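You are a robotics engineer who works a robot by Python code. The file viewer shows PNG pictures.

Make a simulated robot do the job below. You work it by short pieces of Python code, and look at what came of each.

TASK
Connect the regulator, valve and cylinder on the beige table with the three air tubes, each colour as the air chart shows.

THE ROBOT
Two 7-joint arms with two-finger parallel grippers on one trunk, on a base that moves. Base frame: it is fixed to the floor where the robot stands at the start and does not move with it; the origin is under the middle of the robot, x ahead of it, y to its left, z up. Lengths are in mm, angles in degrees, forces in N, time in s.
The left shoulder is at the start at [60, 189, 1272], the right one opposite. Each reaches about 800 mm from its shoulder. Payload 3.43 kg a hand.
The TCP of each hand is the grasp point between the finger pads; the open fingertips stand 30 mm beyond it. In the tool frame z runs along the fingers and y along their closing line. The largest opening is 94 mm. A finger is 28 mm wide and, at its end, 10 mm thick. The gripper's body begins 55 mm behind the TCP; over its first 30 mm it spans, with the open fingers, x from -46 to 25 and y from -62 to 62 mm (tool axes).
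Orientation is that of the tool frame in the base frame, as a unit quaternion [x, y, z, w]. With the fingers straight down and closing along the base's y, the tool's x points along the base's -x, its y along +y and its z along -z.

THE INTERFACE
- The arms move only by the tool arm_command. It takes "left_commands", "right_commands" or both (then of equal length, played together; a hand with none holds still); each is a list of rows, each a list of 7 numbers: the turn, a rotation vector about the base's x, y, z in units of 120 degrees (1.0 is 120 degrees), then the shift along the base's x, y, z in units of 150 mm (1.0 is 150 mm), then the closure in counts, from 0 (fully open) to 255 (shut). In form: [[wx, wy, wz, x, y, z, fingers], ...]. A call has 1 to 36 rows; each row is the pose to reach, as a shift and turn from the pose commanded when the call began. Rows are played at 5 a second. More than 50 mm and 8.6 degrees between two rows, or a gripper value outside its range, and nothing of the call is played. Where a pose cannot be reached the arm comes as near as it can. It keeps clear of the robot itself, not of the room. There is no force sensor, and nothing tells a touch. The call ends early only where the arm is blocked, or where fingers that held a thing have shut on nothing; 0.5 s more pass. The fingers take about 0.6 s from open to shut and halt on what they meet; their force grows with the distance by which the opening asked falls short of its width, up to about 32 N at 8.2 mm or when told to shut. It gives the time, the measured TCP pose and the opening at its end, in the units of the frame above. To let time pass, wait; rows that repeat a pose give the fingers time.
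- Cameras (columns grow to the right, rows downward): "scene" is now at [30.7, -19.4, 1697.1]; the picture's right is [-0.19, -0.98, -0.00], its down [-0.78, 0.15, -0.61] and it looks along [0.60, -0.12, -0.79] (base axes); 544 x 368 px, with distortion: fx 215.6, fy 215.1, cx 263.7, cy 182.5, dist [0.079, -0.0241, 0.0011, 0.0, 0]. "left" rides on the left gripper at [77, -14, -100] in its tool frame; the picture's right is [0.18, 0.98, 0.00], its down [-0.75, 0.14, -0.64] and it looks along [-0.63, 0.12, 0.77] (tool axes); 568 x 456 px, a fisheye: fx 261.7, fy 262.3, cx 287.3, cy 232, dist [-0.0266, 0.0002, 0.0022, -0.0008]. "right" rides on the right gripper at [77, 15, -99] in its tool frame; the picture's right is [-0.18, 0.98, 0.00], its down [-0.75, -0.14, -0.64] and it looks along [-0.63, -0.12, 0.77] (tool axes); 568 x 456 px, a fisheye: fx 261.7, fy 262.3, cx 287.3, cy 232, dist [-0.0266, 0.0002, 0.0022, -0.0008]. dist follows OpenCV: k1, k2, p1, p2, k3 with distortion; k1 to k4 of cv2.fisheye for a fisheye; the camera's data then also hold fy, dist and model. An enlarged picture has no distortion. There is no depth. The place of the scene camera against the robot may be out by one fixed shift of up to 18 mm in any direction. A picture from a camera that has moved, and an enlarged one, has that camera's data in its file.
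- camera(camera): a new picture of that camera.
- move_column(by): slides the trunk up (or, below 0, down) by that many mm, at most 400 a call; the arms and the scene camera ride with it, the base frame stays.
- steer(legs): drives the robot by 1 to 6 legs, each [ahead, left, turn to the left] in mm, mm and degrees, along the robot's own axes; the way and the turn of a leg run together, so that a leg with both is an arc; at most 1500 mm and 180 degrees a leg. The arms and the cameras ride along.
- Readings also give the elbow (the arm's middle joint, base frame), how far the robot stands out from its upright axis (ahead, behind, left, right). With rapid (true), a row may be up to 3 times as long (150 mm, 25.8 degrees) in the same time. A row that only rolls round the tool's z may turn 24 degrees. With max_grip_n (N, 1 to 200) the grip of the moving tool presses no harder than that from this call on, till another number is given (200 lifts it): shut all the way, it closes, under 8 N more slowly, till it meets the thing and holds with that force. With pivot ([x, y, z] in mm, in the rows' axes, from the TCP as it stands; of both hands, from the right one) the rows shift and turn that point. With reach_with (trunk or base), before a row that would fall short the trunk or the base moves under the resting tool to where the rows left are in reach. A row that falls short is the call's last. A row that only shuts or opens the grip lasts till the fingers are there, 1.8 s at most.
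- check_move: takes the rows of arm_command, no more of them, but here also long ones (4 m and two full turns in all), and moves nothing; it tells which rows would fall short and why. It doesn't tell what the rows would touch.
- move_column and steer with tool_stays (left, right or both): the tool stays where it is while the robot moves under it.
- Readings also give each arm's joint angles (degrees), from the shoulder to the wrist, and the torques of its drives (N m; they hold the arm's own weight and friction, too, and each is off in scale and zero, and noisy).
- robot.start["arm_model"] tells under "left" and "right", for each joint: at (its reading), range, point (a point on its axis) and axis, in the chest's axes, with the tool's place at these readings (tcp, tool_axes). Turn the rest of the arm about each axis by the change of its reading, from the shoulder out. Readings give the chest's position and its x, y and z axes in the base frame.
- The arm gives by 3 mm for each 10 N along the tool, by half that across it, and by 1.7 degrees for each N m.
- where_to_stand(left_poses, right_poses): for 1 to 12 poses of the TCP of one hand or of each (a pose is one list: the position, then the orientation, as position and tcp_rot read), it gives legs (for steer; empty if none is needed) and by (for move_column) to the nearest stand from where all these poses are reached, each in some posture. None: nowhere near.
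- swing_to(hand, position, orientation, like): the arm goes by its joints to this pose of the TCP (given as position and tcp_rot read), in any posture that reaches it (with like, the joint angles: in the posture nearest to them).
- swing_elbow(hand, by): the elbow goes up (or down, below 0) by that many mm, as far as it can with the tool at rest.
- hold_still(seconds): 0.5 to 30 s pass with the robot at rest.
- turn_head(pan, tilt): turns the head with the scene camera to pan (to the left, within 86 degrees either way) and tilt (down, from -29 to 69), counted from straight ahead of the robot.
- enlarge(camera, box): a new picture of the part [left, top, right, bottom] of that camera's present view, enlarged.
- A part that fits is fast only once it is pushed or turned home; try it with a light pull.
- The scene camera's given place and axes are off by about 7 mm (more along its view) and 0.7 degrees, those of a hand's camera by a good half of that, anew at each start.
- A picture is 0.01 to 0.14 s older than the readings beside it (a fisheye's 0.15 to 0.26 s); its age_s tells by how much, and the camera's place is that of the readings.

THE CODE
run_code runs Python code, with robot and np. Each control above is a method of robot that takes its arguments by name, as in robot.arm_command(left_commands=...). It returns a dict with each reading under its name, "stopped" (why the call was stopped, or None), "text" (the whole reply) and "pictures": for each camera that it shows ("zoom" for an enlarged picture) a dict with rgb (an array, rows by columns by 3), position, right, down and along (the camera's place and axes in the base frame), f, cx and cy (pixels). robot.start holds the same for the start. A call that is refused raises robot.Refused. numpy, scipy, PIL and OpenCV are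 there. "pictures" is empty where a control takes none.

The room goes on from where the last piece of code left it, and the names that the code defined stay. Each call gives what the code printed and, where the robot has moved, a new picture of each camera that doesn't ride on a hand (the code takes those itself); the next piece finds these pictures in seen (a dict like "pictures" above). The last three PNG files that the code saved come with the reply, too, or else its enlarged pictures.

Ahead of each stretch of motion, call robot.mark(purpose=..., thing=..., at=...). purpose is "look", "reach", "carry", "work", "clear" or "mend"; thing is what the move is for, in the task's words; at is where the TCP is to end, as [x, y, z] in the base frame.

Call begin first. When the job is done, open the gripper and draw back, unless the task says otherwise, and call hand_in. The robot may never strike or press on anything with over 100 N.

Request:
begin()

```text
The code runs in /workdir/runs/start0.
time_s: 0.0
left_position: [339.8, 85.6, 1159.0]
left_tcp_rot: [0.0, 1.0, 0.001, 0.0]
left_gripper_width: 94.2
left_joint angles: [-20.0, 3.3, 20.9, 118.8, 0.0, 36.9, 20.0]
left_joint torques: [-0.06, -9.25, -5.99, -2.71, -0.08, 0.0, -0.04]
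left_elbow: [161.3, 152.5, 1561.7]
right_position: [260.9, -486.6, 1127.9]
right_tcp_rot: [-0.001, 1.0, 0.0, 0.0]
right_gripper_width: 93.8
right_joint angles: [56.1, 18.4, 17.1, 108.6, 0.0, 35.9, -56.1]
right_joint torques: [0.24, -10.76, -6.68, -3.91, 0.01, -0.06, -0.17]
right_elbow: [153.2, -333.3, 1531.8]
trunk travel left (down, up): [-844.0, 146.0]
robot x, y, heading: [-0.7, -2.2, -0.1]
stands out: [391.0, 230.0, 272.0, 549.0]
chest position: [-0.5, -1.7, 1270.7]
chest axes: [[1.0, 0.0, -0.0008], [0.0, 1.0, 0.0011], [0.0008, -0.0011, 1.0]]
head pan, tilt: [-11.1, 52.1]
at 0 s; pictures: scene
```

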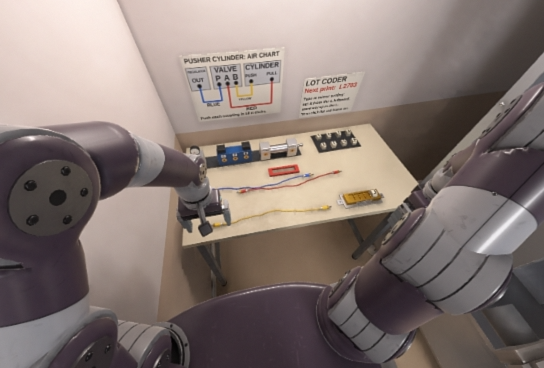

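```python
from PIL import Image
import cv2, json
def save(p,name):
    Image.fromarray(p['rgb']).save(name)
print(robot.start.keys())
print(robot.start['text'])
print(robot.start['arm_model'])
r=robot.enlarge(camera='scene',box=[170,40,300,130]); z1=r['pictures']['zoom']; save(z1,'a.png')
print({k:v for k,v in z1.items() if k!='rgb'}, z1['rgb'].shape)
r=robot.enlarge(camera='scene',box=[170,120,310,215]); z2=r['pictures']['zoom']; save(z2,'b.png')
r=robot.enlarge(camera='scene',box=[170,110,430,260]); z3=r['pictures']['zoom']; save(z3,'c.png')
```

```text
dict_keys(['stopped', 'text', 'time_s', 'left_position', 'left_tcp_rot', 'left_gripper_width', 'left_joint angles', 'left_joint torques', 'left_elbow', 'right_position', 'right_tcp_rot', 'right_gripper_width', 'right_joint angles', 'right_joint torques', 'right_elbow', 'trunk travel left (down, up)', 'robot x, y, heading', 'stands out', 'chest position', 'chest axes', 'head pan, tilt', 'pictures', 'arm_model'])
time_s: 0.0
left_position: [339.8, 85.6, 1159.0]
left_tcp_rot: [0.0, 1.0, 0.001, 0.0]
left_gripper_width: 94.2
left_joint angles: [-20.0, 3.3, 20.9, 118.8, 0.0, 36.9, 20.0]
left_joint torques: [-0.06, -9.25, -5.99, -2.71, -0.08, 0.0, -0.04]
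left_elbow: [161.3, 152.5, 1561.7]
right_position: [260.9, -486.6, 1127.9]
right_tcp_rot: [-0.001, 1.0, 0.0, 0.0]
right_gripper_width: 93.8
right_joint angles: [56.1, 18.4, 17.1, 108.6, 0.0, 35.9, -56.1]
right_joint torques: [0.24, -10.76, -6.68, -3.91, 0.01, -0.06, -0.17]
right_elbow: [153.2, -333.3, 1531.8]
trunk travel left (down, up): [-844.0, 146.0]
robot x, y, heading: [-0.7, -2.2, -0.1]
stands out: [391.0, 230.0, 272.0, 549.0]
chest position: [-0.5, -1.7, 1270.7]
chest axes: [[1.0, 0.0, -0.0008], [0.0, 1.0, 0.0011], [0.0008, -0.0011, 1.0]]
head pan, tilt: [-11.1, 52.1]
{'left': {'at': [-20.04, 3.35, 20.95, 118.84, 0.0, 36.87, 20.04], 'range': [[-129.0, 129.0], [-18.0, 155.0], [-26.0, 95.0], [2.0, 147.0], [-164.0, 164.0], [-115.0, 55.0], [-172.0, 172.0]], 'point': [[59.1, 190.1, -99.8], [59.0, 190.2, 0.2], [67.6, 187.2, 158.7], [158.5, 154.2, 289.3], [233.4, 126.8, 240.9], [337.2, 88.8, 93.9], [337.3, 88.7, 23.9]], 'axis': [[-0.0008, 0.0011, 1.0], [0.3427, 0.9394, -0.0008], [0.3427, 0.9394, -0.0008], [0.3427, 0.9394, -0.0008], [-0.5642, 0.2065, 0.7994], [0.3427, 0.9394, -0.0008], [-0.0007, 0.0011, 1.0]], 'slides': [False, False, False, False, False, False, False], 'tcp': [337.4, 88.6, -111.1], 'tool_axes': [[-1.0, 0.0001, -0.0007], [0.0001, 1.0, -0.0011], [0.0007, -0.0011, -1.0]]}, 'right': {'at': [56.06, 18.41, 17.11, 108.58, 0.0, 35.89, -56.06], 'range': [[-129.0, 129.0], [-18.0, 155.0], [-26.0, 95.0], [2.0, 147.0], [-164.0, 164.0], [-115.0, 55.0], [-172.0, 172.0]], 'point': [[59.1, -187.5, -99.3], [59.0, -187.4, 0.7], [86.9, -228.9, 151.4], [154.1, -328.7, 260.6], [198.1, -394.1, 210.9], [258.5, -483.8, 62.1], [258.5, -483.9, -7.9]], 'axis': [[0.0008, -0.0011, -1.0], [0.8296, 0.5583, 0.0], [0.8296, 0.5583, 0.0], [0.8296, 0.5583, 0.0], [0.328, -0.4874, -0.8092],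 [0.8296, 0.5584, 0.0], [0.0008, -0.0012, -1.0]], 'slides': [False, False, False, False, False, False, False], 'tcp': [258.6, -484.0, -142.9], 'tool_axes': [[-1.0, -0.0001, -0.0008], [-0.0001, 1.0, -0.0012], [0.0008, -0.0012, -1.0]]}}
{'position': array([  30.7,  -19.4, 1697.1]), 'right': array([-1.927e-01, -9.813e-01, -9.000e-04]), 'down': array([-0.7753,  0.1528, -0.6129]), 'along': array([ 0.6015, -0.1174, -0.7902]), 'f': 915.0, 'cx': 390.9, 'cy': 590.3, 'age_s': 0.094} (371, 544, 3)
at 0 s; pictures: a.png, b.png, c.png
```

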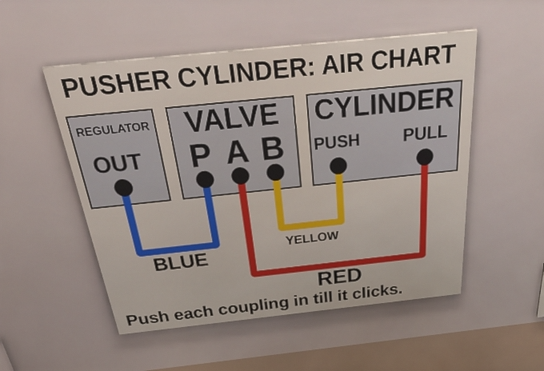

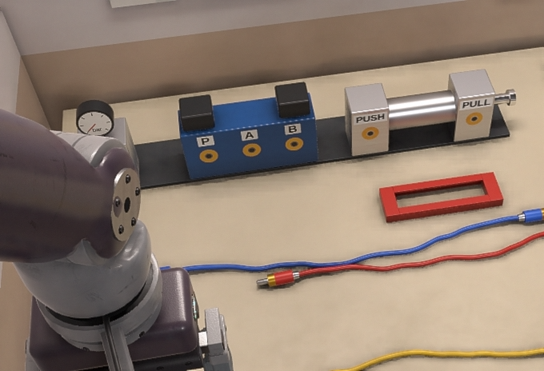

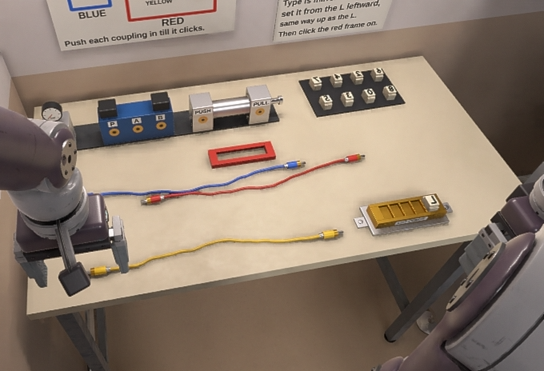

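```python
def cam(c):
    r=robot.camera(camera=c); return r['pictures'][c]
def zoom(c,box):
    r=robot.enlarge(camera=c,box=[int(b) for b in box]); return r['pictures']['zoom']
def info(p): print({k:v for k,v in p.items() if k!='rgb'}, p['rgb'].shape)
L0=cam('left'); R0=cam('right'); S0=cam('scene')
info(L0);info(R0);info(S0)
save(L0,'a.png');save(R0,'b.png')
z=zoom('scene',[290,60,380,125]); save(z,'c.png')
```

```text
{'position': array([ 261.9,   71.5, 1258.5]), 'right': array([-0.1861,  0.9825,  0.0026]), 'down': array([0.7542, 0.1412, 0.6412]), 'along': array([ 0.6296,  0.1213, -0.7674]), 'f': 261.7, 'cx': 287.3, 'cy': 232.0, 'fy': 262.3, 'dist': array([-0.0266,  0.0002,  0.0022, -0.0008]), 'model': 'fisheye', 'age_s': 0.218} (456, 568, 3)
{'position': array([ 183.5, -470.9, 1227.1]), 'right': array([1.840e-01, 9.829e-01, 4.000e-04]), 'down': array([ 0.7534, -0.1413,  0.6423]), 'along': array([ 0.6314, -0.1178, -0.7665]), 'f': 261.7, 'cx': 287.3, 'cy': 232.0, 'fy': 262.3, 'dist': array([-0.0266,  0.0002,  0.0022, -0.0008]), 'model': 'fisheye', 'age_s': 0.216} (456, 568, 3)
{'position': array([  30.7,  -19.4, 1697.1]), 'right': array([-1.927e-01, -9.813e-01, -9.000e-04]), 'down': array([-0.7753,  0.1528, -0.6129]), 'along': array([ 0.6015, -0.1174, -0.7902]), 'f': 215.6, 'cx': 263.7, 'cy': 182.5, 'fy': 215.1, 'dist': array([ 0.079 , -0.0241,  0.0011,  0.    ,  0.    ]), 'model': 'radial', 'age_s': 0.094} (368, 544, 3)
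at 0 s; pictures: a.png, b.png, c.png
```

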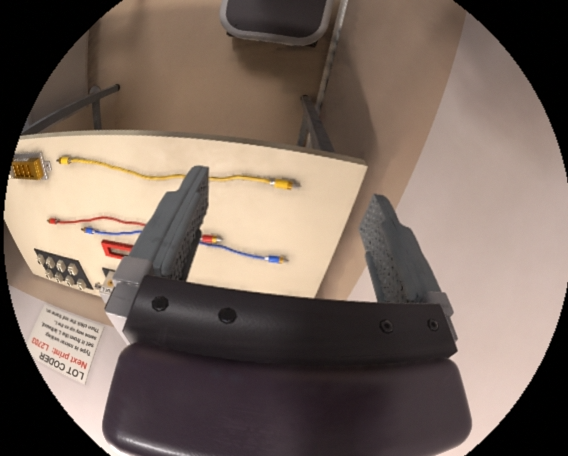

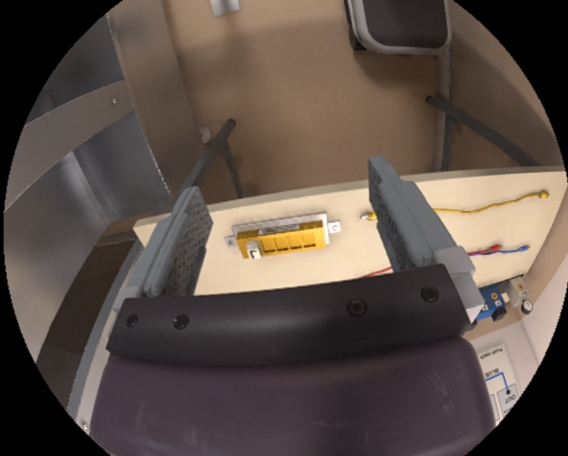

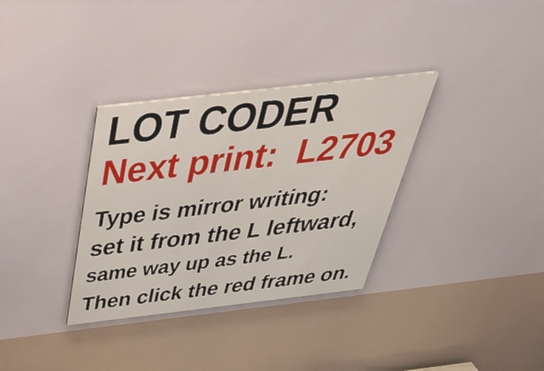

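```python
def ray(p,u,v):
    f=p['f']; fy=p.get('fy',f); cx=p['cx']; cy=p['cy']
    m=p.get('model')
    K=np.array([[f,0,cx],[0,fy,cy],[0,0,1.]])
    pt=np.array([[[u,v]]],float)
    if m=='fisheye': x,y=cv2.fisheye.undistortPoints(pt,K,np.array(p['dist'],float)).ravel()
    elif m=='radial': x,y=cv2.undistortPoints(pt,K,np.array(p['dist'],float)).ravel()
    else: x,y=(u-cx)/f,(v-cy)/fy
    d=x*np.array(p['right'])+y*np.array(p['down'])+np.array(p['along'])
    return np.array(p['position'],float), d/np.linalg.norm(d)
def proj(p,X):
    X=np.atleast_2d(np.array(X,float))-p['position']
    c=np.stack([X@p['right'],X@p['down'],X@p['along']],1)
    f=p['f']; fy=p.get('fy',f); cx=p['cx']; cy=p['cy']; m=p.get('model')
    K=np.array([[f,0,cx],[0,fy,cy],[0,0,1.]])
    if m=='fisheye': o=cv2.fisheye.projectPoints(c[None],np.zeros(3),np.zeros(3),K,np.array(p['dist'],float))[0][0]
    elif m=='radial': o=cv2.projectPoints(c,np.zeros(3),np.zeros(3),K,np.array(p['dist'],float))[0][:,0]
    else: o=np.stack([c[:,0]/c[:,2]*f+cx,c[:,1]/c[:,2]*fy+cy],1)
    return o
def tri(*obs):
    A=np.zeros((3,3));b=np.zeros(3);rs=[]
    for p,u,v in obs:
        o,d=ray(p,u,v); M=np.eye(3)-np.outer(d,d); A+=M;b+=M@o; rs.append((o,M))
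    X=np.linalg.solve(A,b)
    return X.round(1),[round(float(np.linalg.norm(M@(X-o))),1) for o,M in rs]
def onz(p,u,v,z):
    o,d=ray(p,u,v); return (o+d*(z-o[2])/d[2]).round(1)
np.set_printoptions(suppress=True,precision=3)
print(tri((S0,215,225),(L0,286,185),(R0,544,195)))
print(tri((S0,326,207.5),(L0,64,160),(R0,370,216)))
print(tri((S0,244,191),(L0,210,240),(R0,495,247)))
za=zoom('left',[180,150,320,290]); save(za,'a.png')
zb=zoom('right',[460,220,560,330]); save(zb,'b.png')
zc=zoom('scene',[210,130,305,195]); save(zc,'c.png')
info(za);info(zb);info(zc)
```

```text
(array([476.4, 106. , 873.1]), [5.4, 5.0, 1.2])
(array([ 474.6, -378.9,  863.6]), [9.2, 6.2, 4.5])
(array([623.7, -28.3, 873.7]), [13.3, 10.8, 5.4])
{'position': array([ 261.9,   71.5, 1258.5]), 'right': array([-0.186,  0.983,  0.003]), 'down': array([0.754, 0.141, 0.641]), 'along': array([ 0.63 ,  0.121, -0.767]), 'f': 968.2, 'cx': 440.8, 'cy': 335.5, 'age_s': 0.218} (568, 568, 3)
{'position': array([ 183.5, -470.9, 1227.1]), 'right': array([0.184, 0.983, 0.   ]), 'down': array([ 0.753, -0.141,  0.642]), 'along': array([ 0.631, -0.118, -0.766]), 'f': 255.3, 'cx': 20.5, 'cy': 20.5, 'age_s': 0.216} (568, 568, 3)
{'position': array([  30.7,  -19.4, 1697.1]), 'right': array([-0.193, -0.981, -0.001]), 'down': array([-0.775,  0.153, -0.613]), 'along': array([ 0.602, -0.117, -0.79 ]), 'f': 1233.7, 'cx': 306.9, 'cy': 299.7, 'age_s': 0.094} (371, 544, 3)
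at 0 s; pictures: a.png, b.png, c.png
```

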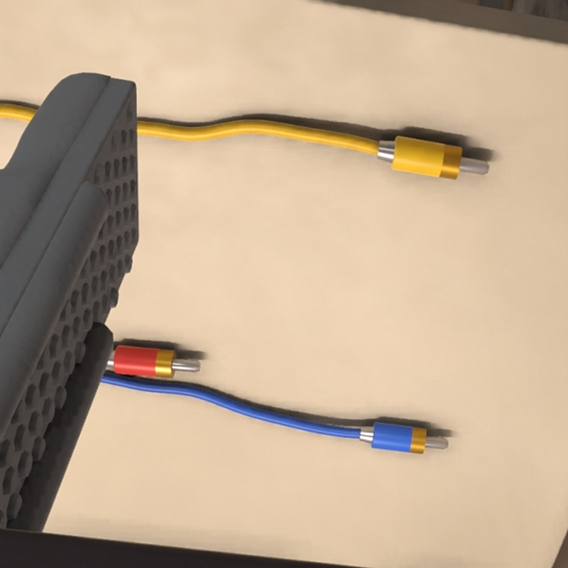

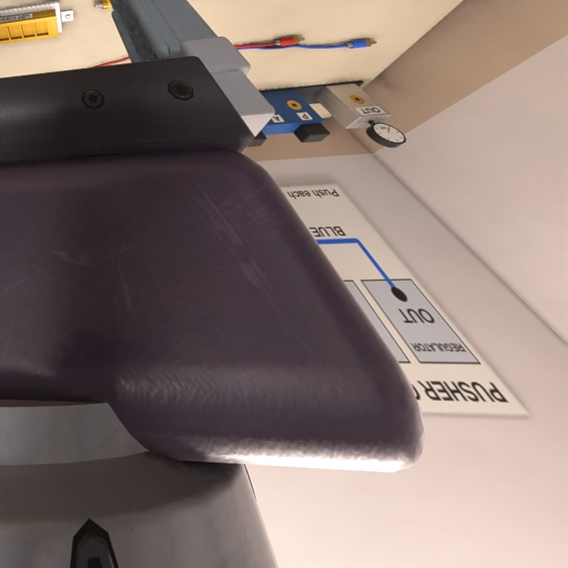

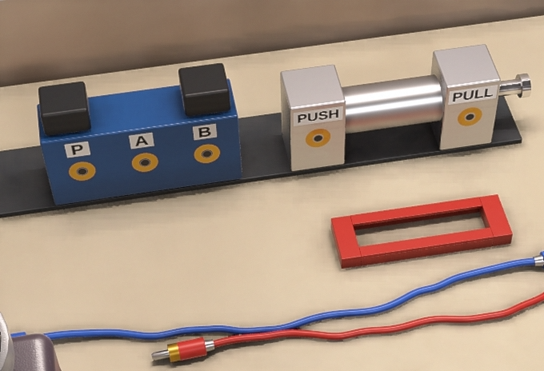

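```python
def zat(c,p,X,half):
    u,v=proj(p,X)[0]
    return zoom(c,[round(u-half),round(v-half),round(u+half),round(v+half)])
def mont(ps,name,w=3,size=400):
    ims=[]
    for p in ps:
        im=p['rgb'] if isinstance(p,dict) else p
        ims.append(im)
    H=max(i.shape[0] for i in ims);W=max(i.shape[1] for i in ims)
    n=len(ims); h=(n+w-1)//w
    M=np.zeros((H*h,W*w,3),np.uint8)
    for k,i in enumerate(ims): M[(k//w)*H:(k//w)*H+i.shape[0],(k%w)*W:(k%w)*W+i.shape[1]]=i
    Image.fromarray(M).save(name); print(name,'cell',W,H)
zs=[zoom('scene',b) for b in ([180,195,260,249],[210,135,290,189],[280,155,360,209],[290,180,370,234])]
mont(zs,'a.png',2)
zl=[zoom('left',b) for b in ([250,150,320,220],[240,225,310,295],[35,130,105,200],[35,190,105,260])]
mont(zl,'b.png',2)
zr=[zoom('right',b) for b in ([340,190,400,250],[480,225,540,285],[470,270,530,330],[515,175,555,215])]
mont(zr,'c.png',2)
for z in zs+zl+zr: print(z['f'],z['cx'],z['cy'],z['rgb'].shape)
```

```text
a.png cell 544 371
b.png cell 568 568
c.png cell 568 568
1483.0 569.3 -84.3 (371, 544, 3)
1472.8 364.7 325.3 (371, 544, 3)
1481.1 -110.1 189.3 (371, 544, 3)
1487.6 -179.0 17.3 (371, 544, 3)
2022.6 303.0 660.8 (568, 568, 3)
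2060.0 384.8 56.1 (568, 568, 3)
680.4 1151.8 567.2 (568, 568, 3)
820.4 1267.0 319.5 (568, 568, 3)
2118.9 -427.0 389.9 (568, 568, 3)
887.1 -821.8 157.0 (568, 568, 3)
848.6 -732.8 -54.3 (568, 568, 3)
974.9 -1201.3 516.6 (568, 568, 3)
at 0 s; pictures: a.png, b.png, c.png
```

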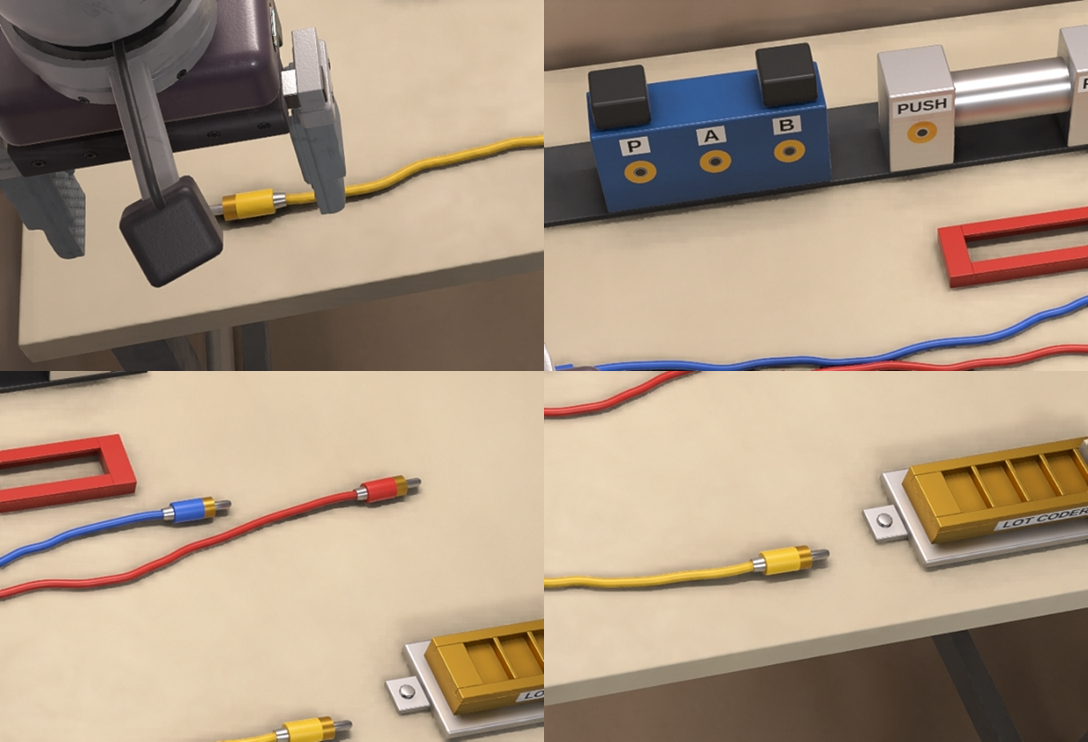

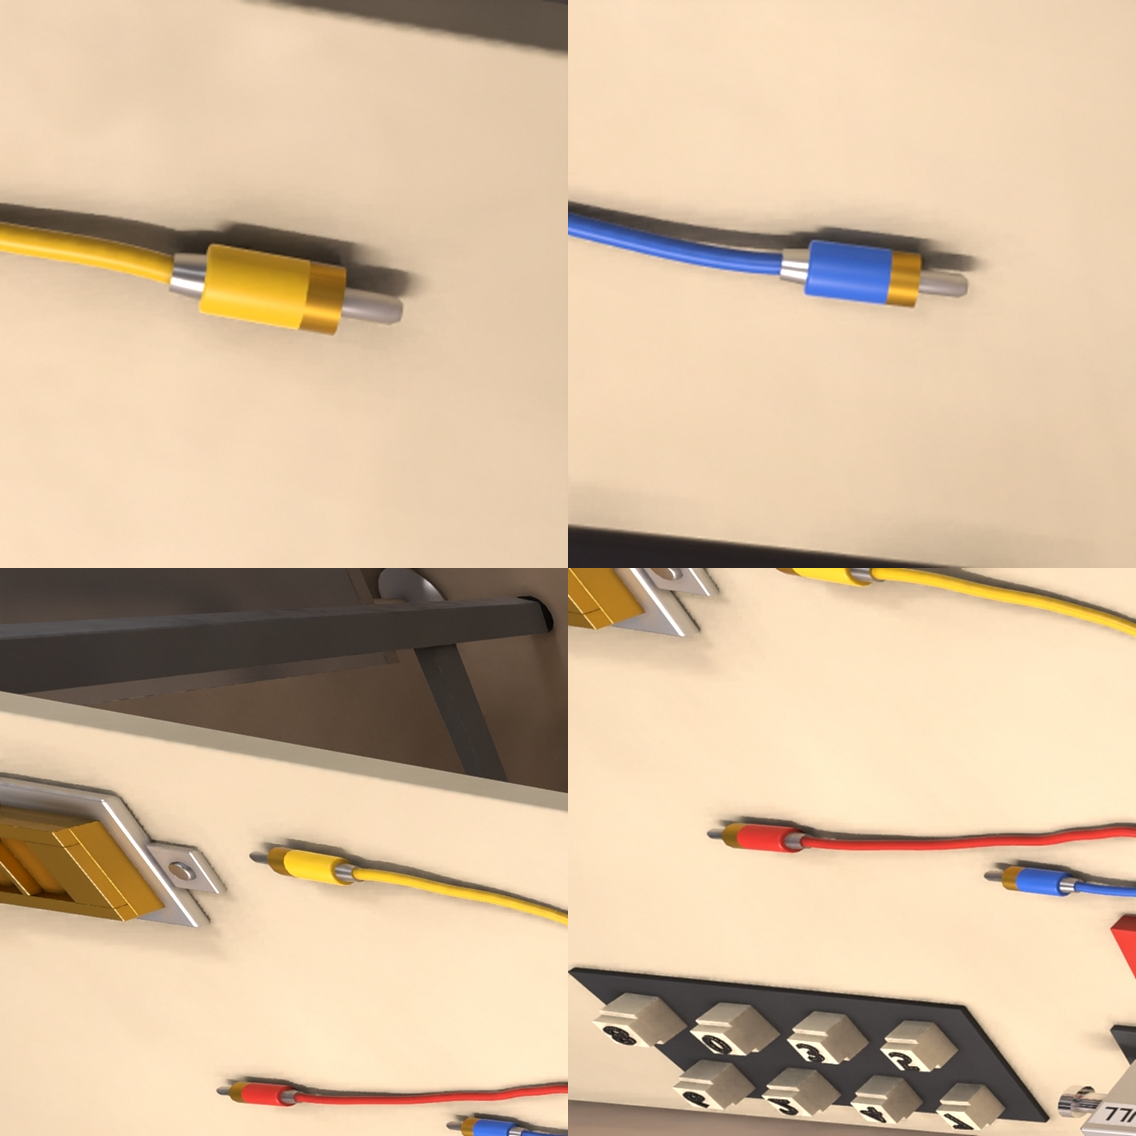

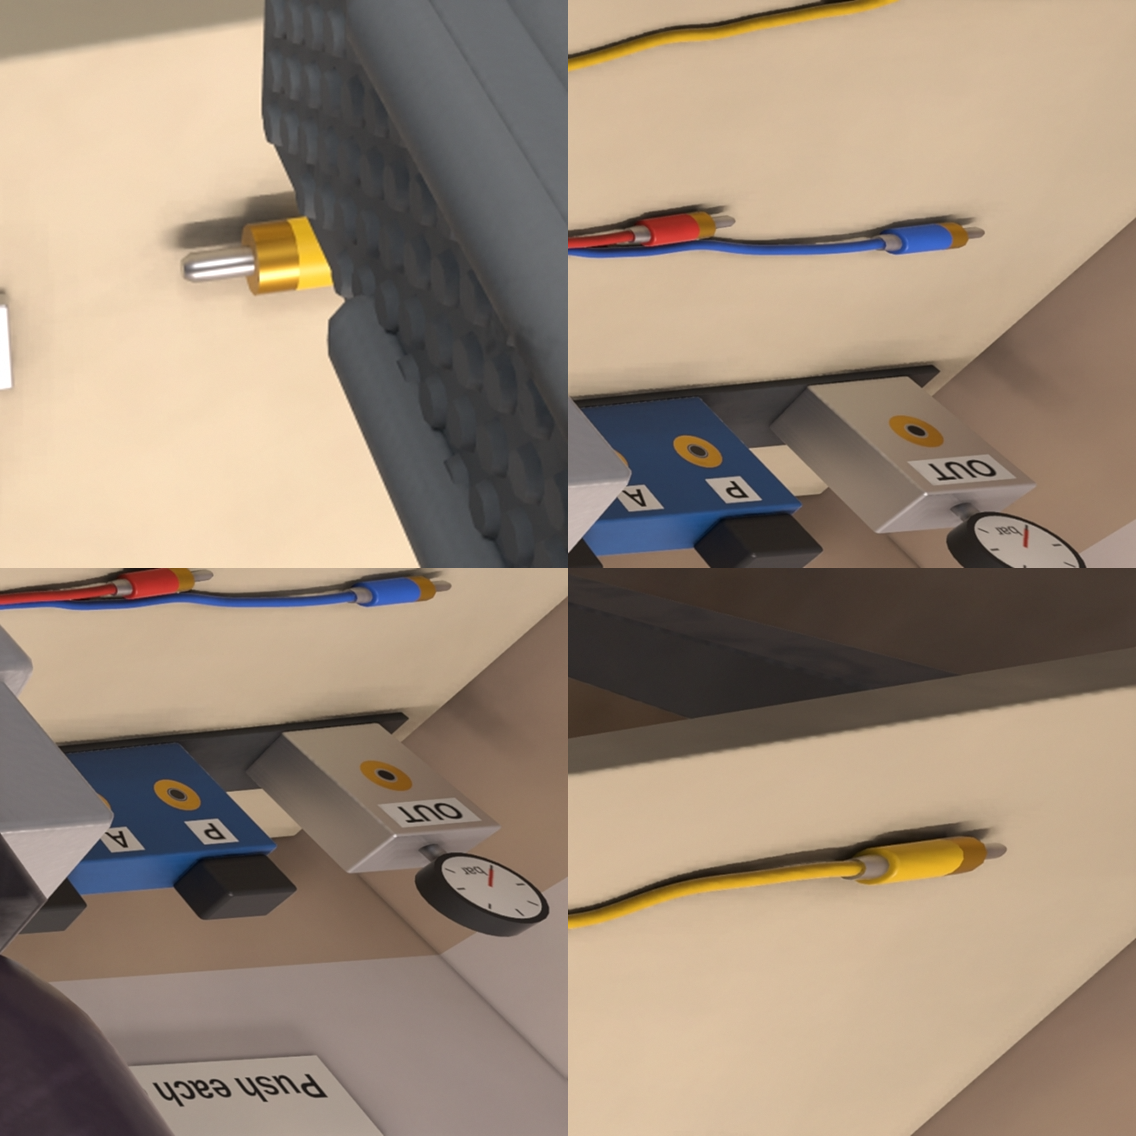

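```python
F={'YLtip':[(zl[0],402,311),(zr[3],437,281)],
'YLmid':[(zs[0],255,203),(zl[0],254,286),(zr[3],345,293)],
'BLtip':[(zl[1],399,286),(zr[1],416,232)],
'RLtip':[(za,200,367),(zr[1],166,220),(zc,153,357)],
'YRtip':[(zs[3],285,183),(zl[2],251,289),(zr[0],184,268)],
'RRtip':[(zs[2],421,112),(zl[3],140,266)],
'BRtip':[(zs[2],231,133),(zl[3],417,308)],
'P':[(zs[1],96,172),(zr[1],130,451)],
'screw':[(zs[3],340,149),(zl[2],181,303)]}
for k,v in F.items(): print(k,tri(*v))
for z in (860,868,875):
    print(z)
    print(' YL',[onz(zl[0],*a,z) for a in [(402,311),(343,301),(305,295),(203,278),(171,271),(255,252),(247,321)]])
    print(' BL',[onz(zl[1],*a,z) for a in [(399,286),(351,281),(321,278),(238,268),(212,265)]])
print('edge',[onz(zs[3],*a,860) for a in [(0,305),(543,206)]],[onz(zs[0],*a,860) for a in [(22,345),(543,254)]])
print('plate front',[onz(zc,*a,860) for a in [(0,216),(521,140)]])
```

```text
YLtip (array([477.4, 135.5, 871.1]), [0.6, 0.6])
YLmid (array([474.2,  96. , 876. ]), [6.9, 6.3, 1.9])
BLtip (array([660.5, 151.8, 869.9]), [0.5, 0.5])
RLtip (array([622.6,   2.4, 873.3]), [8.0, 2.5, 9.7])
YRtip (array([ 470.2, -399.2,  871.4]), [10.7, 7.5, 5.8])
RRtip (array([ 680.4, -555.7,  845. ]), [5.1, 5.1])
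BRtip (array([ 690.3, -408.4,  841.6]), [4.6, 4.6])
P (array([796.7,  31.2, 916.5]), [4.0, 4.0])
screw (array([ 504.4, -471.1,  842.9]), [2.5, 2.5])
860
 YL [array([484.3, 137.3, 860. ]), array([484.2, 123.8, 860. ]), array([484.3, 115.1, 860. ]), array([484.3,  92.1, 860. ]), array([483.9,  84.9, 860. ]), array([475.8, 102.3, 860. ]), array([493.2, 103.5, 860. ])]
 BL [array([669.9, 153.9, 860. ]), array([670.4, 140.4, 860. ]), array([670.8, 132. , 860. ]), array([671.1, 108.9, 860. ]), array([671.2, 101.7, 860. ])]
868
 YL [array([479.8, 136. , 868. ]), array([479.8, 122.7, 868. ]), array([479.8, 114.3, 868. ]), array([479.8,  91.7, 868. ]), array([479.4,  84.6, 868. ]), array([471.5, 101.7, 868. ]), array([488.6, 102.9, 868. ])]
 BL [array([661.8, 152.2, 868. ]), array([662.2, 139. , 868. ]), array([662.6, 130.8, 868. ]), array([662.9, 108.1, 868. ]), array([663. , 101.1, 868. ])]
875
 YL [array([475.9, 134.8, 875. ]), array([475.9, 121.8, 875. ]), array([475.9, 113.5, 875. ]), array([475.9,  91.3, 875. ]), array([475.5,  84.4, 875. ]), array([467.8, 101.2, 875. ]), array([484.5, 102.3, 875. ])]
 BL [array([654.6, 150.8, 875. ]), array([655.1, 137.8, 875. ]), array([655.4, 129.7, 875. ]), array([655.7, 107.5, 875. ]), array([655.8, 100.5, 875. ])]
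edge [array([ 425.3, -209.1,  860. ]), array([ 425.6, -573. ,  860. ])] [array([418.6, 230.7, 860. ]), array([416., -78., 860.])]
plate front [array([815.9, 110.7, 860. ]), array([ 817.6, -381.4,  860. ])]
at 0 s; pictures: none, as the robot has not moved
```

```python
def up(p,s=2): return cv2.resize(p['rgb'],None,fx=s,fy=s,interpolation=cv2.INTER_CUBIC)
f1=zoom('left',[180,0,400,180]); f2=zoom('right',[300,0,540,190]); f3=zoom('scene',[150,200,400,340]); f4=zoom('right',[100,0,340,230])
mont([f1,f2,f3,f4],'a.png',2)
print('left foot',tri((L0,304,98),(R0,430,100)), 'right foot',tri((L0,118,88),(R0,231,123)))
print('base corners',tri((L0,222,28),(R0,357,45)),tri((L0,322,40),(R0,447,48)))
print('table corner',tri((L0,367,165),(zs[0],22,345)))
print('wall/floor', onz(L0,345,0,0),onz(L0,325,90,0),onz(R0,447,70,0),onz(R0,443,160,0))
```

```text
a.png cell 568 568
left foot (array([468.5, 192.2,  27.2]), [0.2, 0.2]) right foot (array([ 483. , -807.6,  -21.6]), [6.5, 6.5])
base corners (array([ 188.6, -198.7,  164.9]), [0.5, 0.5]) (array([185.2, 191.7, 204.5]), [0.8, 0.8])
table corner (array([388.9, 211.5, 927.3]), [1.6, 1.6])
wall/floor [-64.8 273.    0. ] [410.9 283.1  -0. ] [307.1 317.    0. ] [831.4 314.9   0. ]
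at 0 s; pictures: a.png
```

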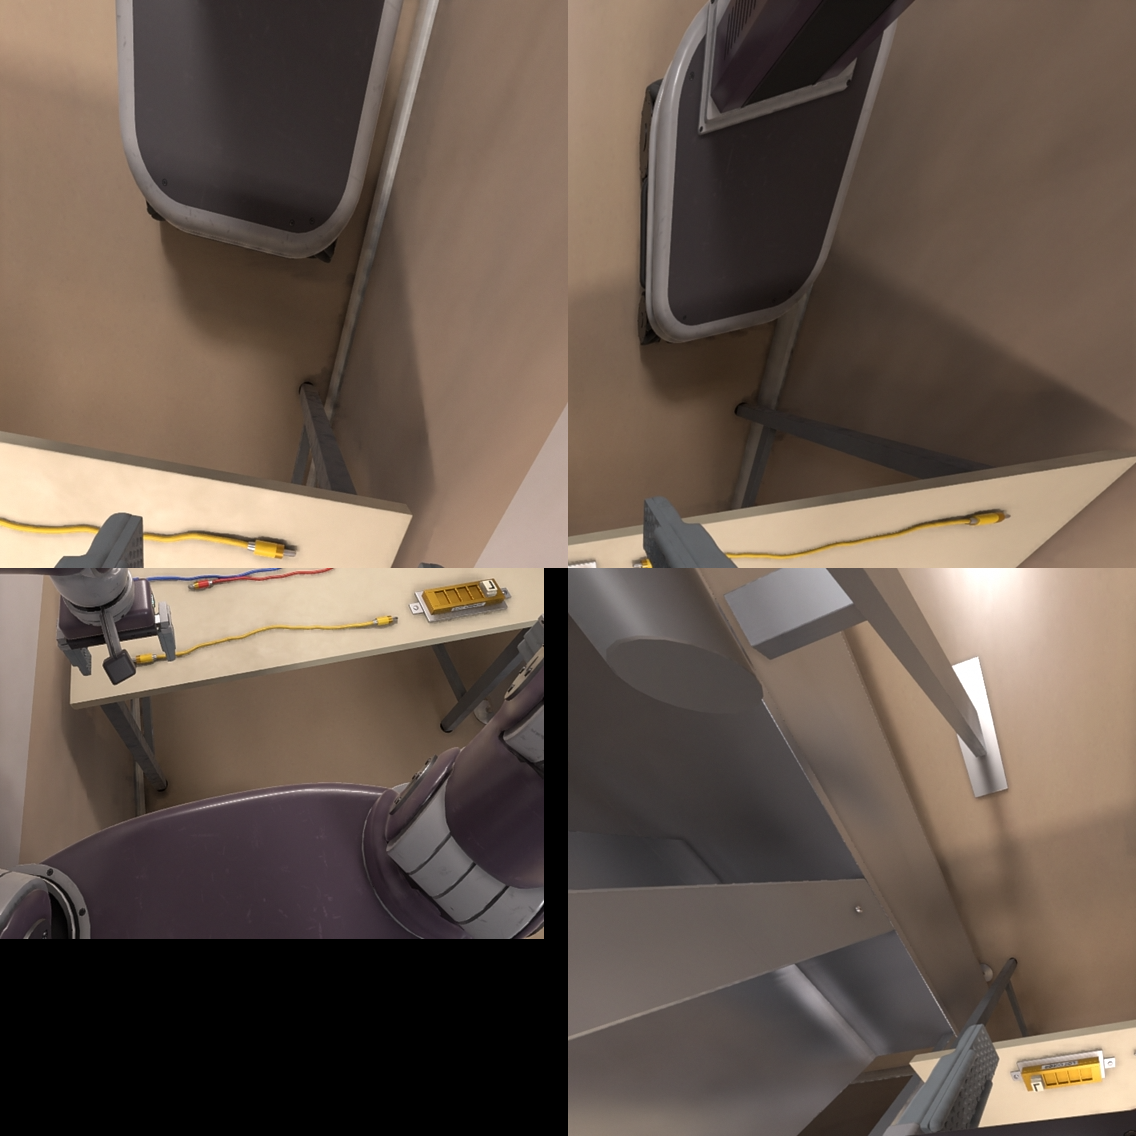

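```python
from scipy.spatial.transform import Rotation as Rot, Slerp
from scipy.optimize import least_squares
def adj(p,x):
    q=dict(p); R=Rot.from_rotvec(np.radians(x[3:6])).as_matrix()
    q['position']=np.array(p['position'])+x[:3]
    for k in ('right','down','along'): q[k]=R@np.array(p[k])
    return q
pts=[(onz(zl[0],254,286,870.5),zs[0],255,203),(tri((za,200,367),(zr[1],166,220))[0],zc,153,357),(tri((zl[2],251,289),(zr[0],184,268))[0],zs[3],285,183),
(onz(zl[3],140,266,870.5),zs[2],421,112),(onz(zl[3],417,308,870.5),zs[2],231,133)]
print([p[0] for p in pts])
def res(x):
    o=[(proj(adj(p,x),X)[0]-[u,v])/3 for X,p,u,v in pts]
    return np.r_[np.concatenate(o),x[:3]/10,x[3:]/0.5]
s=least_squares(res,np.zeros(6)); xs=s.x; print(xs,s.fun)
Pp=tri((adj(zs[1],xs),96,172),(zr[1],130,451)); print(Pp)
def onx(p,u,v,x):
    o,d=ray(p,u,v); return (o+d*(x-o[0])/d[0]).round(1)
zp=Pp[0][2]
for n,a in dict(P=(82,171),A=(145,162),B=(206,153),PUSH=(318,137),PULL=(470,116)).items(): print(n,onz(adj(zc,xs),*a,zp))
print('OUT',onz(zr[1],348,431,zp),onx(zr[1],348,431,Pp[0][0]))
xf=Pp[0][0]
print('valve top/bot',onx(adj(zc,xs),41,142,xf),onx(adj(zc,xs),57,204,xf),onx(adj(zc,xs),238,115,xf),'sol',onx(adj(zc,xs),45,112,xf+5),'cyl',onx(adj(zc,xs),290,95,xf))
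print('reg',onx(zr[2],354,304,xf),onx(zr[2],499,259,xf),'gauge',onx(zr[2],485,320,xf+15),onx(zr[2],520,352,xf+15))
print('frame',[onz(adj(zc,xs),*a,872) for a in [(332,218),(499,195),(512,235),(341,259)]])
```

```text
[array([478.3, 102.7, 870.5]), array([626.4,   9.9, 869. ]), array([ 473.2, -393.3,  868.4]), array([ 661. , -519.3,  870.5]), array([ 666.2, -376. ,  870.5])]
[ 2.744  7.82  -6.409  0.145 -0.089  0.596] [ 0.55  -0.087 -0.408  0.289 -0.124  0.559 -0.125 -0.615 -0.205 -0.109
  0.274  0.782 -0.641  0.289 -0.178  1.192]
(array([812.2,  48. , 904.5]), [0.1, 0.1])
P [812.3  47.9 904.5]
A [813.   -7.7 904.5]
B [814.  -62.2 904.5]
PUSH [ 815.1 -163.9  904.5]
PULL [ 815.9 -305.2  904.5]
OUT [812.5 174.  904.5] [812.2 173.7 904.7]
valve top/bot [812.2  76.6 945.6] [812.2  75.8 867.3] [812.2 -92.8 946.9] sol [817.2  68.1 974.2] cyl [ 812.2 -138.6  962.2]
reg [812.2 102.7 964.6] [812.2 200.6 944.6] gauge [827.2 174.2 974.1] [827.2 173.7 993.6]
frame [array([ 745.7, -163.3,  872. ]), array([ 744.9, -316.2,  872. ]), array([ 696.9, -314.3,  872. ]), array([ 697.9, -161.8,  872. ])]
at 0 s; pictures: none, as the robot has not moved
```

```python
def Rtool(yaw,tilt):
    # yaw: heading of the coupling tip; tilt: fingers lean toward that heading
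    R0_=np.array([[-1,0,0],[0,1,0],[0,0,-1.]])
    return Rot.from_euler('z',yaw,degrees=True)*Rot.from_euler('y',-tilt,degrees=True)*Rot.from_matrix(R0_)
print(Rtool(0,22).as_matrix())
AM=robot.start['arm_model']
def fk(h,q):
    m=AM[h]; R=np.eye(3); t=np.zeros(3); P=[]
    for i in range(7):
        a=np.array(m['axis'][i]);p=np.array(m['point'][i]); P.append(R@p+t)
        Ri=Rot.from_rotvec(a/np.linalg.norm(a)*np.radians(q[i]-m['at'][i])).as_matrix()
        t=t+R@(p-Ri@p); R=R@Ri
    return R@np.array(m['tcp'])+t, R@np.array(m['tool_axes']).T, np.array(P)
def ik(h,pos,Rr,chest,q0=None):
    m=AM[h]; q0=np.array(m['at']) if q0 is None else q0; rg=np.array(m['range'])
    def f(q):
        p,R,_=fk(h,q)
        return np.r_[p+chest-pos,(Rot.from_matrix(R)*Rr.inv()).as_rotvec()*300,(q-q0)*0.005]
    s=least_squares(f,q0,bounds=(rg[:,0],rg[:,1])); return s.x,np.linalg.norm(s.fun[:6])
T=22
keys={'left':[((662,108,893),90),((790,174,927),0),((626,-32,893),90),((790,-7,927),0),((478,92,893),90),((790,-62,927),0)],
'right':[((666,-335,893),-90),((790,48,927),0),((661,-478,893),-90),((790,-305,927),0),((473,-352,893),-90),((790,-164,927),0)]}
for ch in ([170,-60,1271],[200,-60,1271],[200,-30,1271]):
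    print(ch)
    for h in keys:
        for p,y in keys[h]:
            q,e=ik(h,np.array(p),Rtool(y,T),np.array(ch)); _,_,P=fk(h,q)
            print(' ',h,p,q.round(0),round(e,1),round(np.linalg.norm(P[5]-P[1])))
r=robot.where_to_stand(left_poses=[list(p)+list(Rtool(y,T).as_quat()) for p,y in keys['left']],right_poses=[list(p)+list(Rtool(y,T).as_quat()) for p,y in keys['right']]); print(r['text'])
g1=zoom('left',[120,155,250,285]); g2=zoom('left',[335,185,465,315]); g3=zoom('right',[115,175,245,305]); g4=zoom('right',[340,145,470,275])
mont([g1,g2,g3,g4],'a.png',2)
```

```text
[[-0.927  0.     0.375]
 [ 0.     1.     0.   ]
 [-0.375  0.    -0.927]]
[170, -60, 1271]
  left (662, 108, 893) [-13.  72.   5.  81. 139. -34. -40.] 0.0 482
  left (790, 174, 927) [  5.  66.  17.  64.   9.  12. -14.] 0.0 510
  left (626, -32, 893) [-31.  74.   6.  75. 151. -41. -34.] 0.0 500
  left (790, -7, 927) [-16.  70.  13.  59. -20.  17.  34.] 0.0 526
  left (478, 92, 893) [-25.  58.  19. 115.  83. -20.  34.] 0.0 333
  left (790, -62, 927) [-22.  75.  10.  54. -21.  23.  40.] 0.0 543
  right (666, -335, 893) [  1.  71.   6.  83. 129. -29. -45.] 0.0 476
  right (790, 48, 927) [ -31.   96.   -8.   34.  163.  -41. -137.] 0.0 588
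  right (661, -478, 893) [ 20.  74.   3.  78. 127. -26. -61.] 0.0 496
  right (790, -305, 927) [  7.  69.  11.  67.  13.  12. -19.] 0.0 512
  right (473, -352, 893) [  6.  40.  51.  99.  61. -25.  25.] 0.0 310
  right (790, -164, 927) [ -10.   75.   -2.   74.  162.  -12. -153.] 0.0 515
[200, -60, 1271]
  left (662, 108, 893) [-14.  69.   6.  89. 132. -29. -31.] 0.0 456
  left (790, 174, 927) [  6.  56.  30.  65.  15.   8. -20.] 0.0 482
  left (626, -32, 893) [-33.  70.   8.  82. 148. -37. -29.] 0.0 477
  left (790, -7, 927) [-17.  60.  26.  61. -29.  13.  44.] 0.0 499
  left (478, 92, 893) [-28.  55.  27. 115.  74. -20.  47.] 0.0 311
  left (790, -62, 927) [-23.  66.  20.  59. -29.  18.  49.] 0.0 517
  right (666, -335, 893) [  1.  68.   8.  90. 120. -25. -34.] 0.0 449
  right (790, 48, 927) [ -33.   85.   -4.   52.  156.  -30. -128.] 0.0 563
  right (661, -478, 893) [ 21.  71.   5.  86. 115. -23. -50.] 0.0 470
  right (790, -305, 927) [  7.  62.  18.  73.  26.   6. -33.] 0.0 483
  right (473, -352, 893) [  7.  34.  61.  98.  55. -27.  30.] 0.0 287
  right (790, -164, 927) [ -10.   74.   -7.   87.  138.   -6. -129.] 0.0 487
[200, -30, 1271]
  left (662, 108, 893) [-18.  70.   7.  87. 137. -31. -32.] 0.0 463
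  left (790, 174, 927) [ 2. 59. 23. 71.  6.  6. -8.] 0.0 480
  left (626, -32, 893) [-36.  72.   7.  77. 152. -41. -30.] 0.0 492
  left (790, -7, 927) [-20.  63.  23.  60. -29.  16.  47.] 0.0 508
  left (478, 92, 893) [-34.  58.  20. 117.  84. -18.  42.] 0.0 323
  left (790, -62, 927) [-26.  69.  15.  57. -28.  21.  51.] 0.0 529
  right (666, -335, 893) [  6.  68.   8.  90. 117. -25. -36.] 0.0 450
  right (790, 48, 927) [ -30.   81.   -3.   60.  154.  -25. -127.] 0.0 548
  right (661, -478, 893) [ 25.  73.   4.  83. 118. -23. -56.] 0.0 481
  right (790, -305, 927) [ 11.  62.  20.  70.  30.   8. -40.] 0.0 488
  right (473, -352, 893) [ 15.  35.  60.  98.  51. -28.  27.] 0.0 291
  right (790, -164, 927) [  -7.   74.   -8.   89.  141.   -4. -135.] 0.0 483
legs: [[450.0, -150.0, 0.0], [0.0, 0.0, 15.0]]
by: 100.0
a.png cell 568 568
at 0 s; pictures: scene, a.png
```

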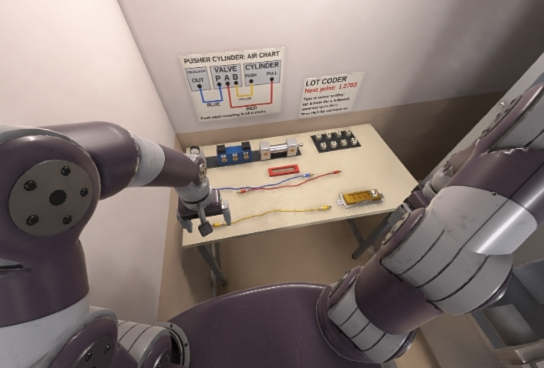

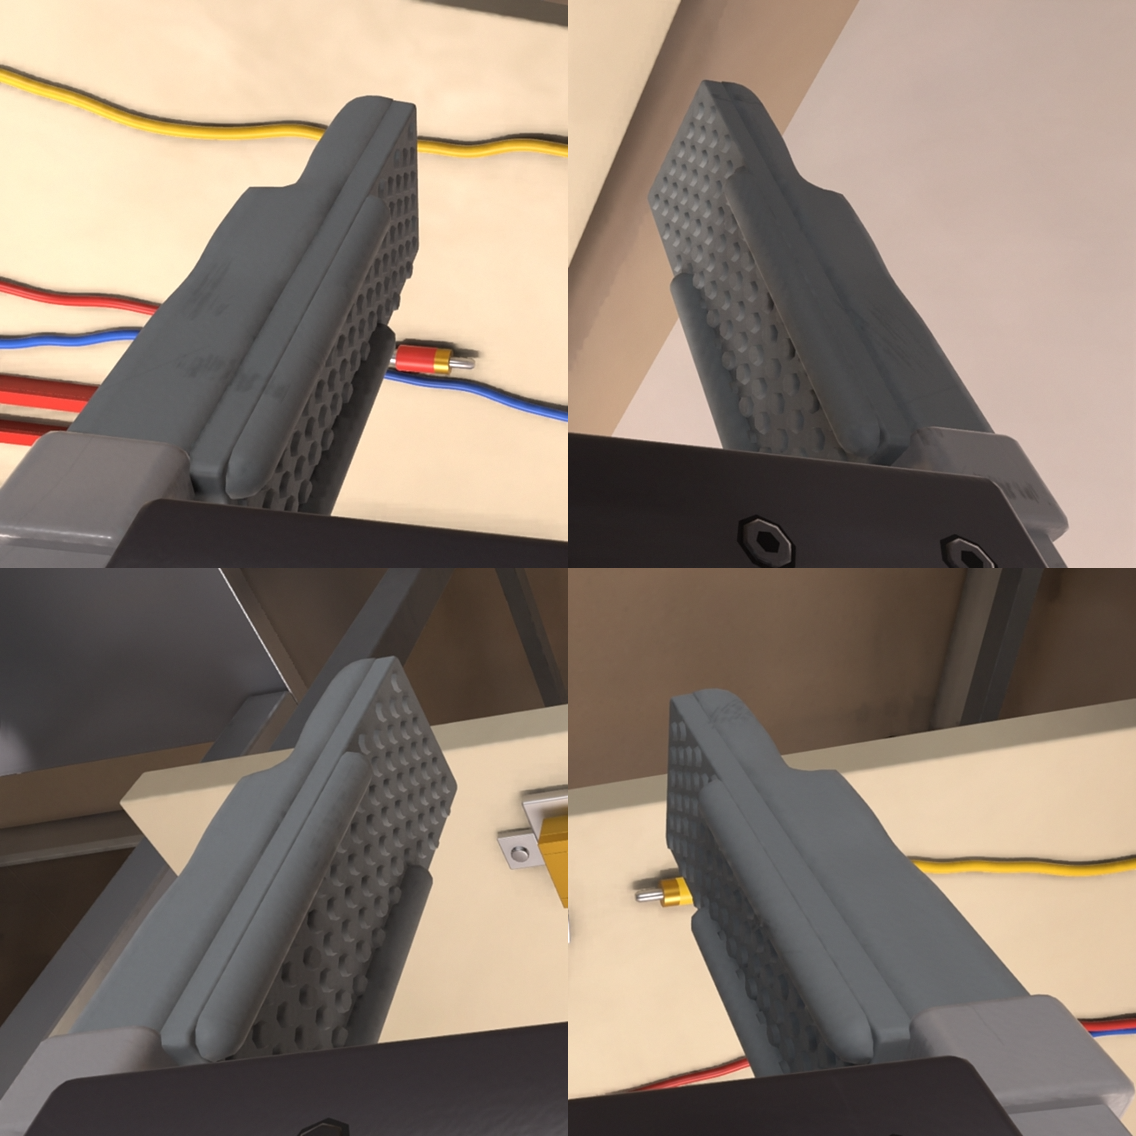

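```python
ST=robot.start
def pose(h,r=None):
    r=r or ST
    return np.array(r[h+'_position'],float),Rot.from_quat(r[h+'_tcp_rot'])
def intool(p,u,v,h,y,r=None):
    P,R=pose(h,r); o,d=ray(p,u,v); o=R.inv().apply(o-P); d=R.inv().apply(d); return (o+d*(y-o[1])/d[1]).round(1)
print([intool(g1,*a,'left',-47) for a in [(415,104),(419,247),(388,205),(394,330)]])
print([intool(g2,*a,'left',47) for a in [(136,80),(80,197),(156,180),(104,280)]])
print([intool(g3,*a,'right',-47) for a in [(393,88),(457,216),(367,195),(432,308)]])
print([intool(g4,*a,'right',47) for a in [(104,129),(99,277),(132,225),(124,352)]])
def rowfor(P0,R0_,P,R,g):
    return list((R*R0_.inv()).as_rotvec(degrees=True)/120)+list((np.array(P,float)-P0)/150)+[g]
for sh in ([200,-50,0],):
  for h in keys:
    P0,R0_=pose(h); rows=[]
    for p,y in keys[h]:
        p=np.array(p)-sh
        rows+= [rowfor(P0,R0_,p+[0,0,80],Rtool(y,T),0),rowfor(P0,R0_,p,Rtool(y,T),0),rowfor(P0,R0_,p+[0,0,80],Rtool(y,T),0)]
    print(sh,h,robot.check_move(**{h+'_commands':rows})['text'])
```

```text
[array([  6.7, -47. ,  36.2]), array([-23. , -47. ,  37.7]), array([ -1.8, -47. ,  18.5]), array([-27.9, -47. ,  19.3])]
[array([15.5, 47. , 20.4]), array([-10. ,  47. ,  20.5]), array([ 9.9, 47. ,  0.6]), array([-11.2,  47. ,  -0. ])]
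[array([ 18.2, -47. ,  24.4]), array([ -9. , -47. ,  25.3]), array([ 12.8, -47. ,   2.7]), array([-11.1, -47. ,   3.5])]
[array([19.8, 47. , 20. ]), array([-8. , 47. , 20.8]), array([12.3, 47. ,  3.6]), array([-11.7,  47. ,   4.3])]
[200, -50, 0] left every row is in reach
[200, -50, 0] right right hand would fall short: row 5, 6 (row 5: the arm would meet the other arm; short by 60.0 mm and 0.0 degrees; another posture of the arm reaches the last pose; with reach_with the robot looks for a place from which the rows are in reach)
at 0 s; pictures: scene
```

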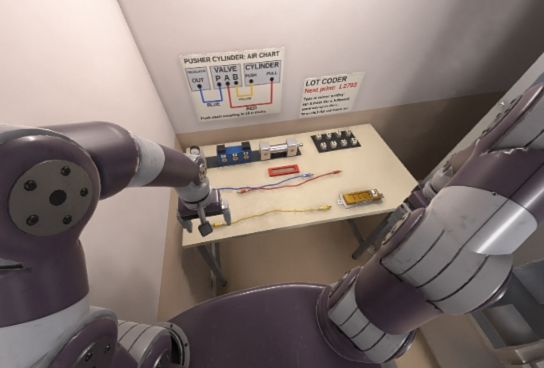

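```python
robot.mark(purpose='reach',thing='blue air tube',at=[535,36,1159])
ST=robot.steer(legs=[[195,-50,0]]); print(ST['text'])
S1=cam('scene');L1=cam('left');R1=cam('right'); ST1=ST
mont([L1,R1],'a.png',2)
```

```text
time_s: 2.2
left_position: [536.4, 34.4, 1160.4]
left_tcp_rot: [0.0, 1.0, 0.001, -0.001]
left_gripper_width: 94.2
left_joint angles: [-20.1, 3.4, 20.9, 118.8, -0.1, 37.1, 20.1]
left_joint torques: [0.25, -9.56, -5.95, -2.6, 0.03, -0.04, -0.06]
left_elbow: [355.6, 100.4, 1560.6]
right_position: [456.0, -537.5, 1126.1]
right_tcp_rot: [0.0, 1.0, 0.0, -0.001]
right_gripper_width: 93.8
right_joint angles: [56.0, 18.5, 17.1, 108.5, 0.0, 36.0, -56.0]
right_joint torques: [0.67, -10.84, -6.35, -3.85, 0.07, -0.13, -0.23]
right_elbow: [350.2, -381.8, 1532.1]
trunk travel left (down, up): [-844.0, 146.0]
robot x, y, heading: [195.1, -49.0, -0.2]
stands out: [392.0, 250.0, 271.0, 549.0]
chest position: [197.3, -51.8, 1271.7]
chest axes: [[1.0, -0.0016, -0.0011], [0.0016, 1.0, 0.0012], [0.0011, -0.0012, 1.0]]
head pan, tilt: [-11.1, 52.1]
a.png cell 568 456
at 2 s; pictures: scene, a.png
```

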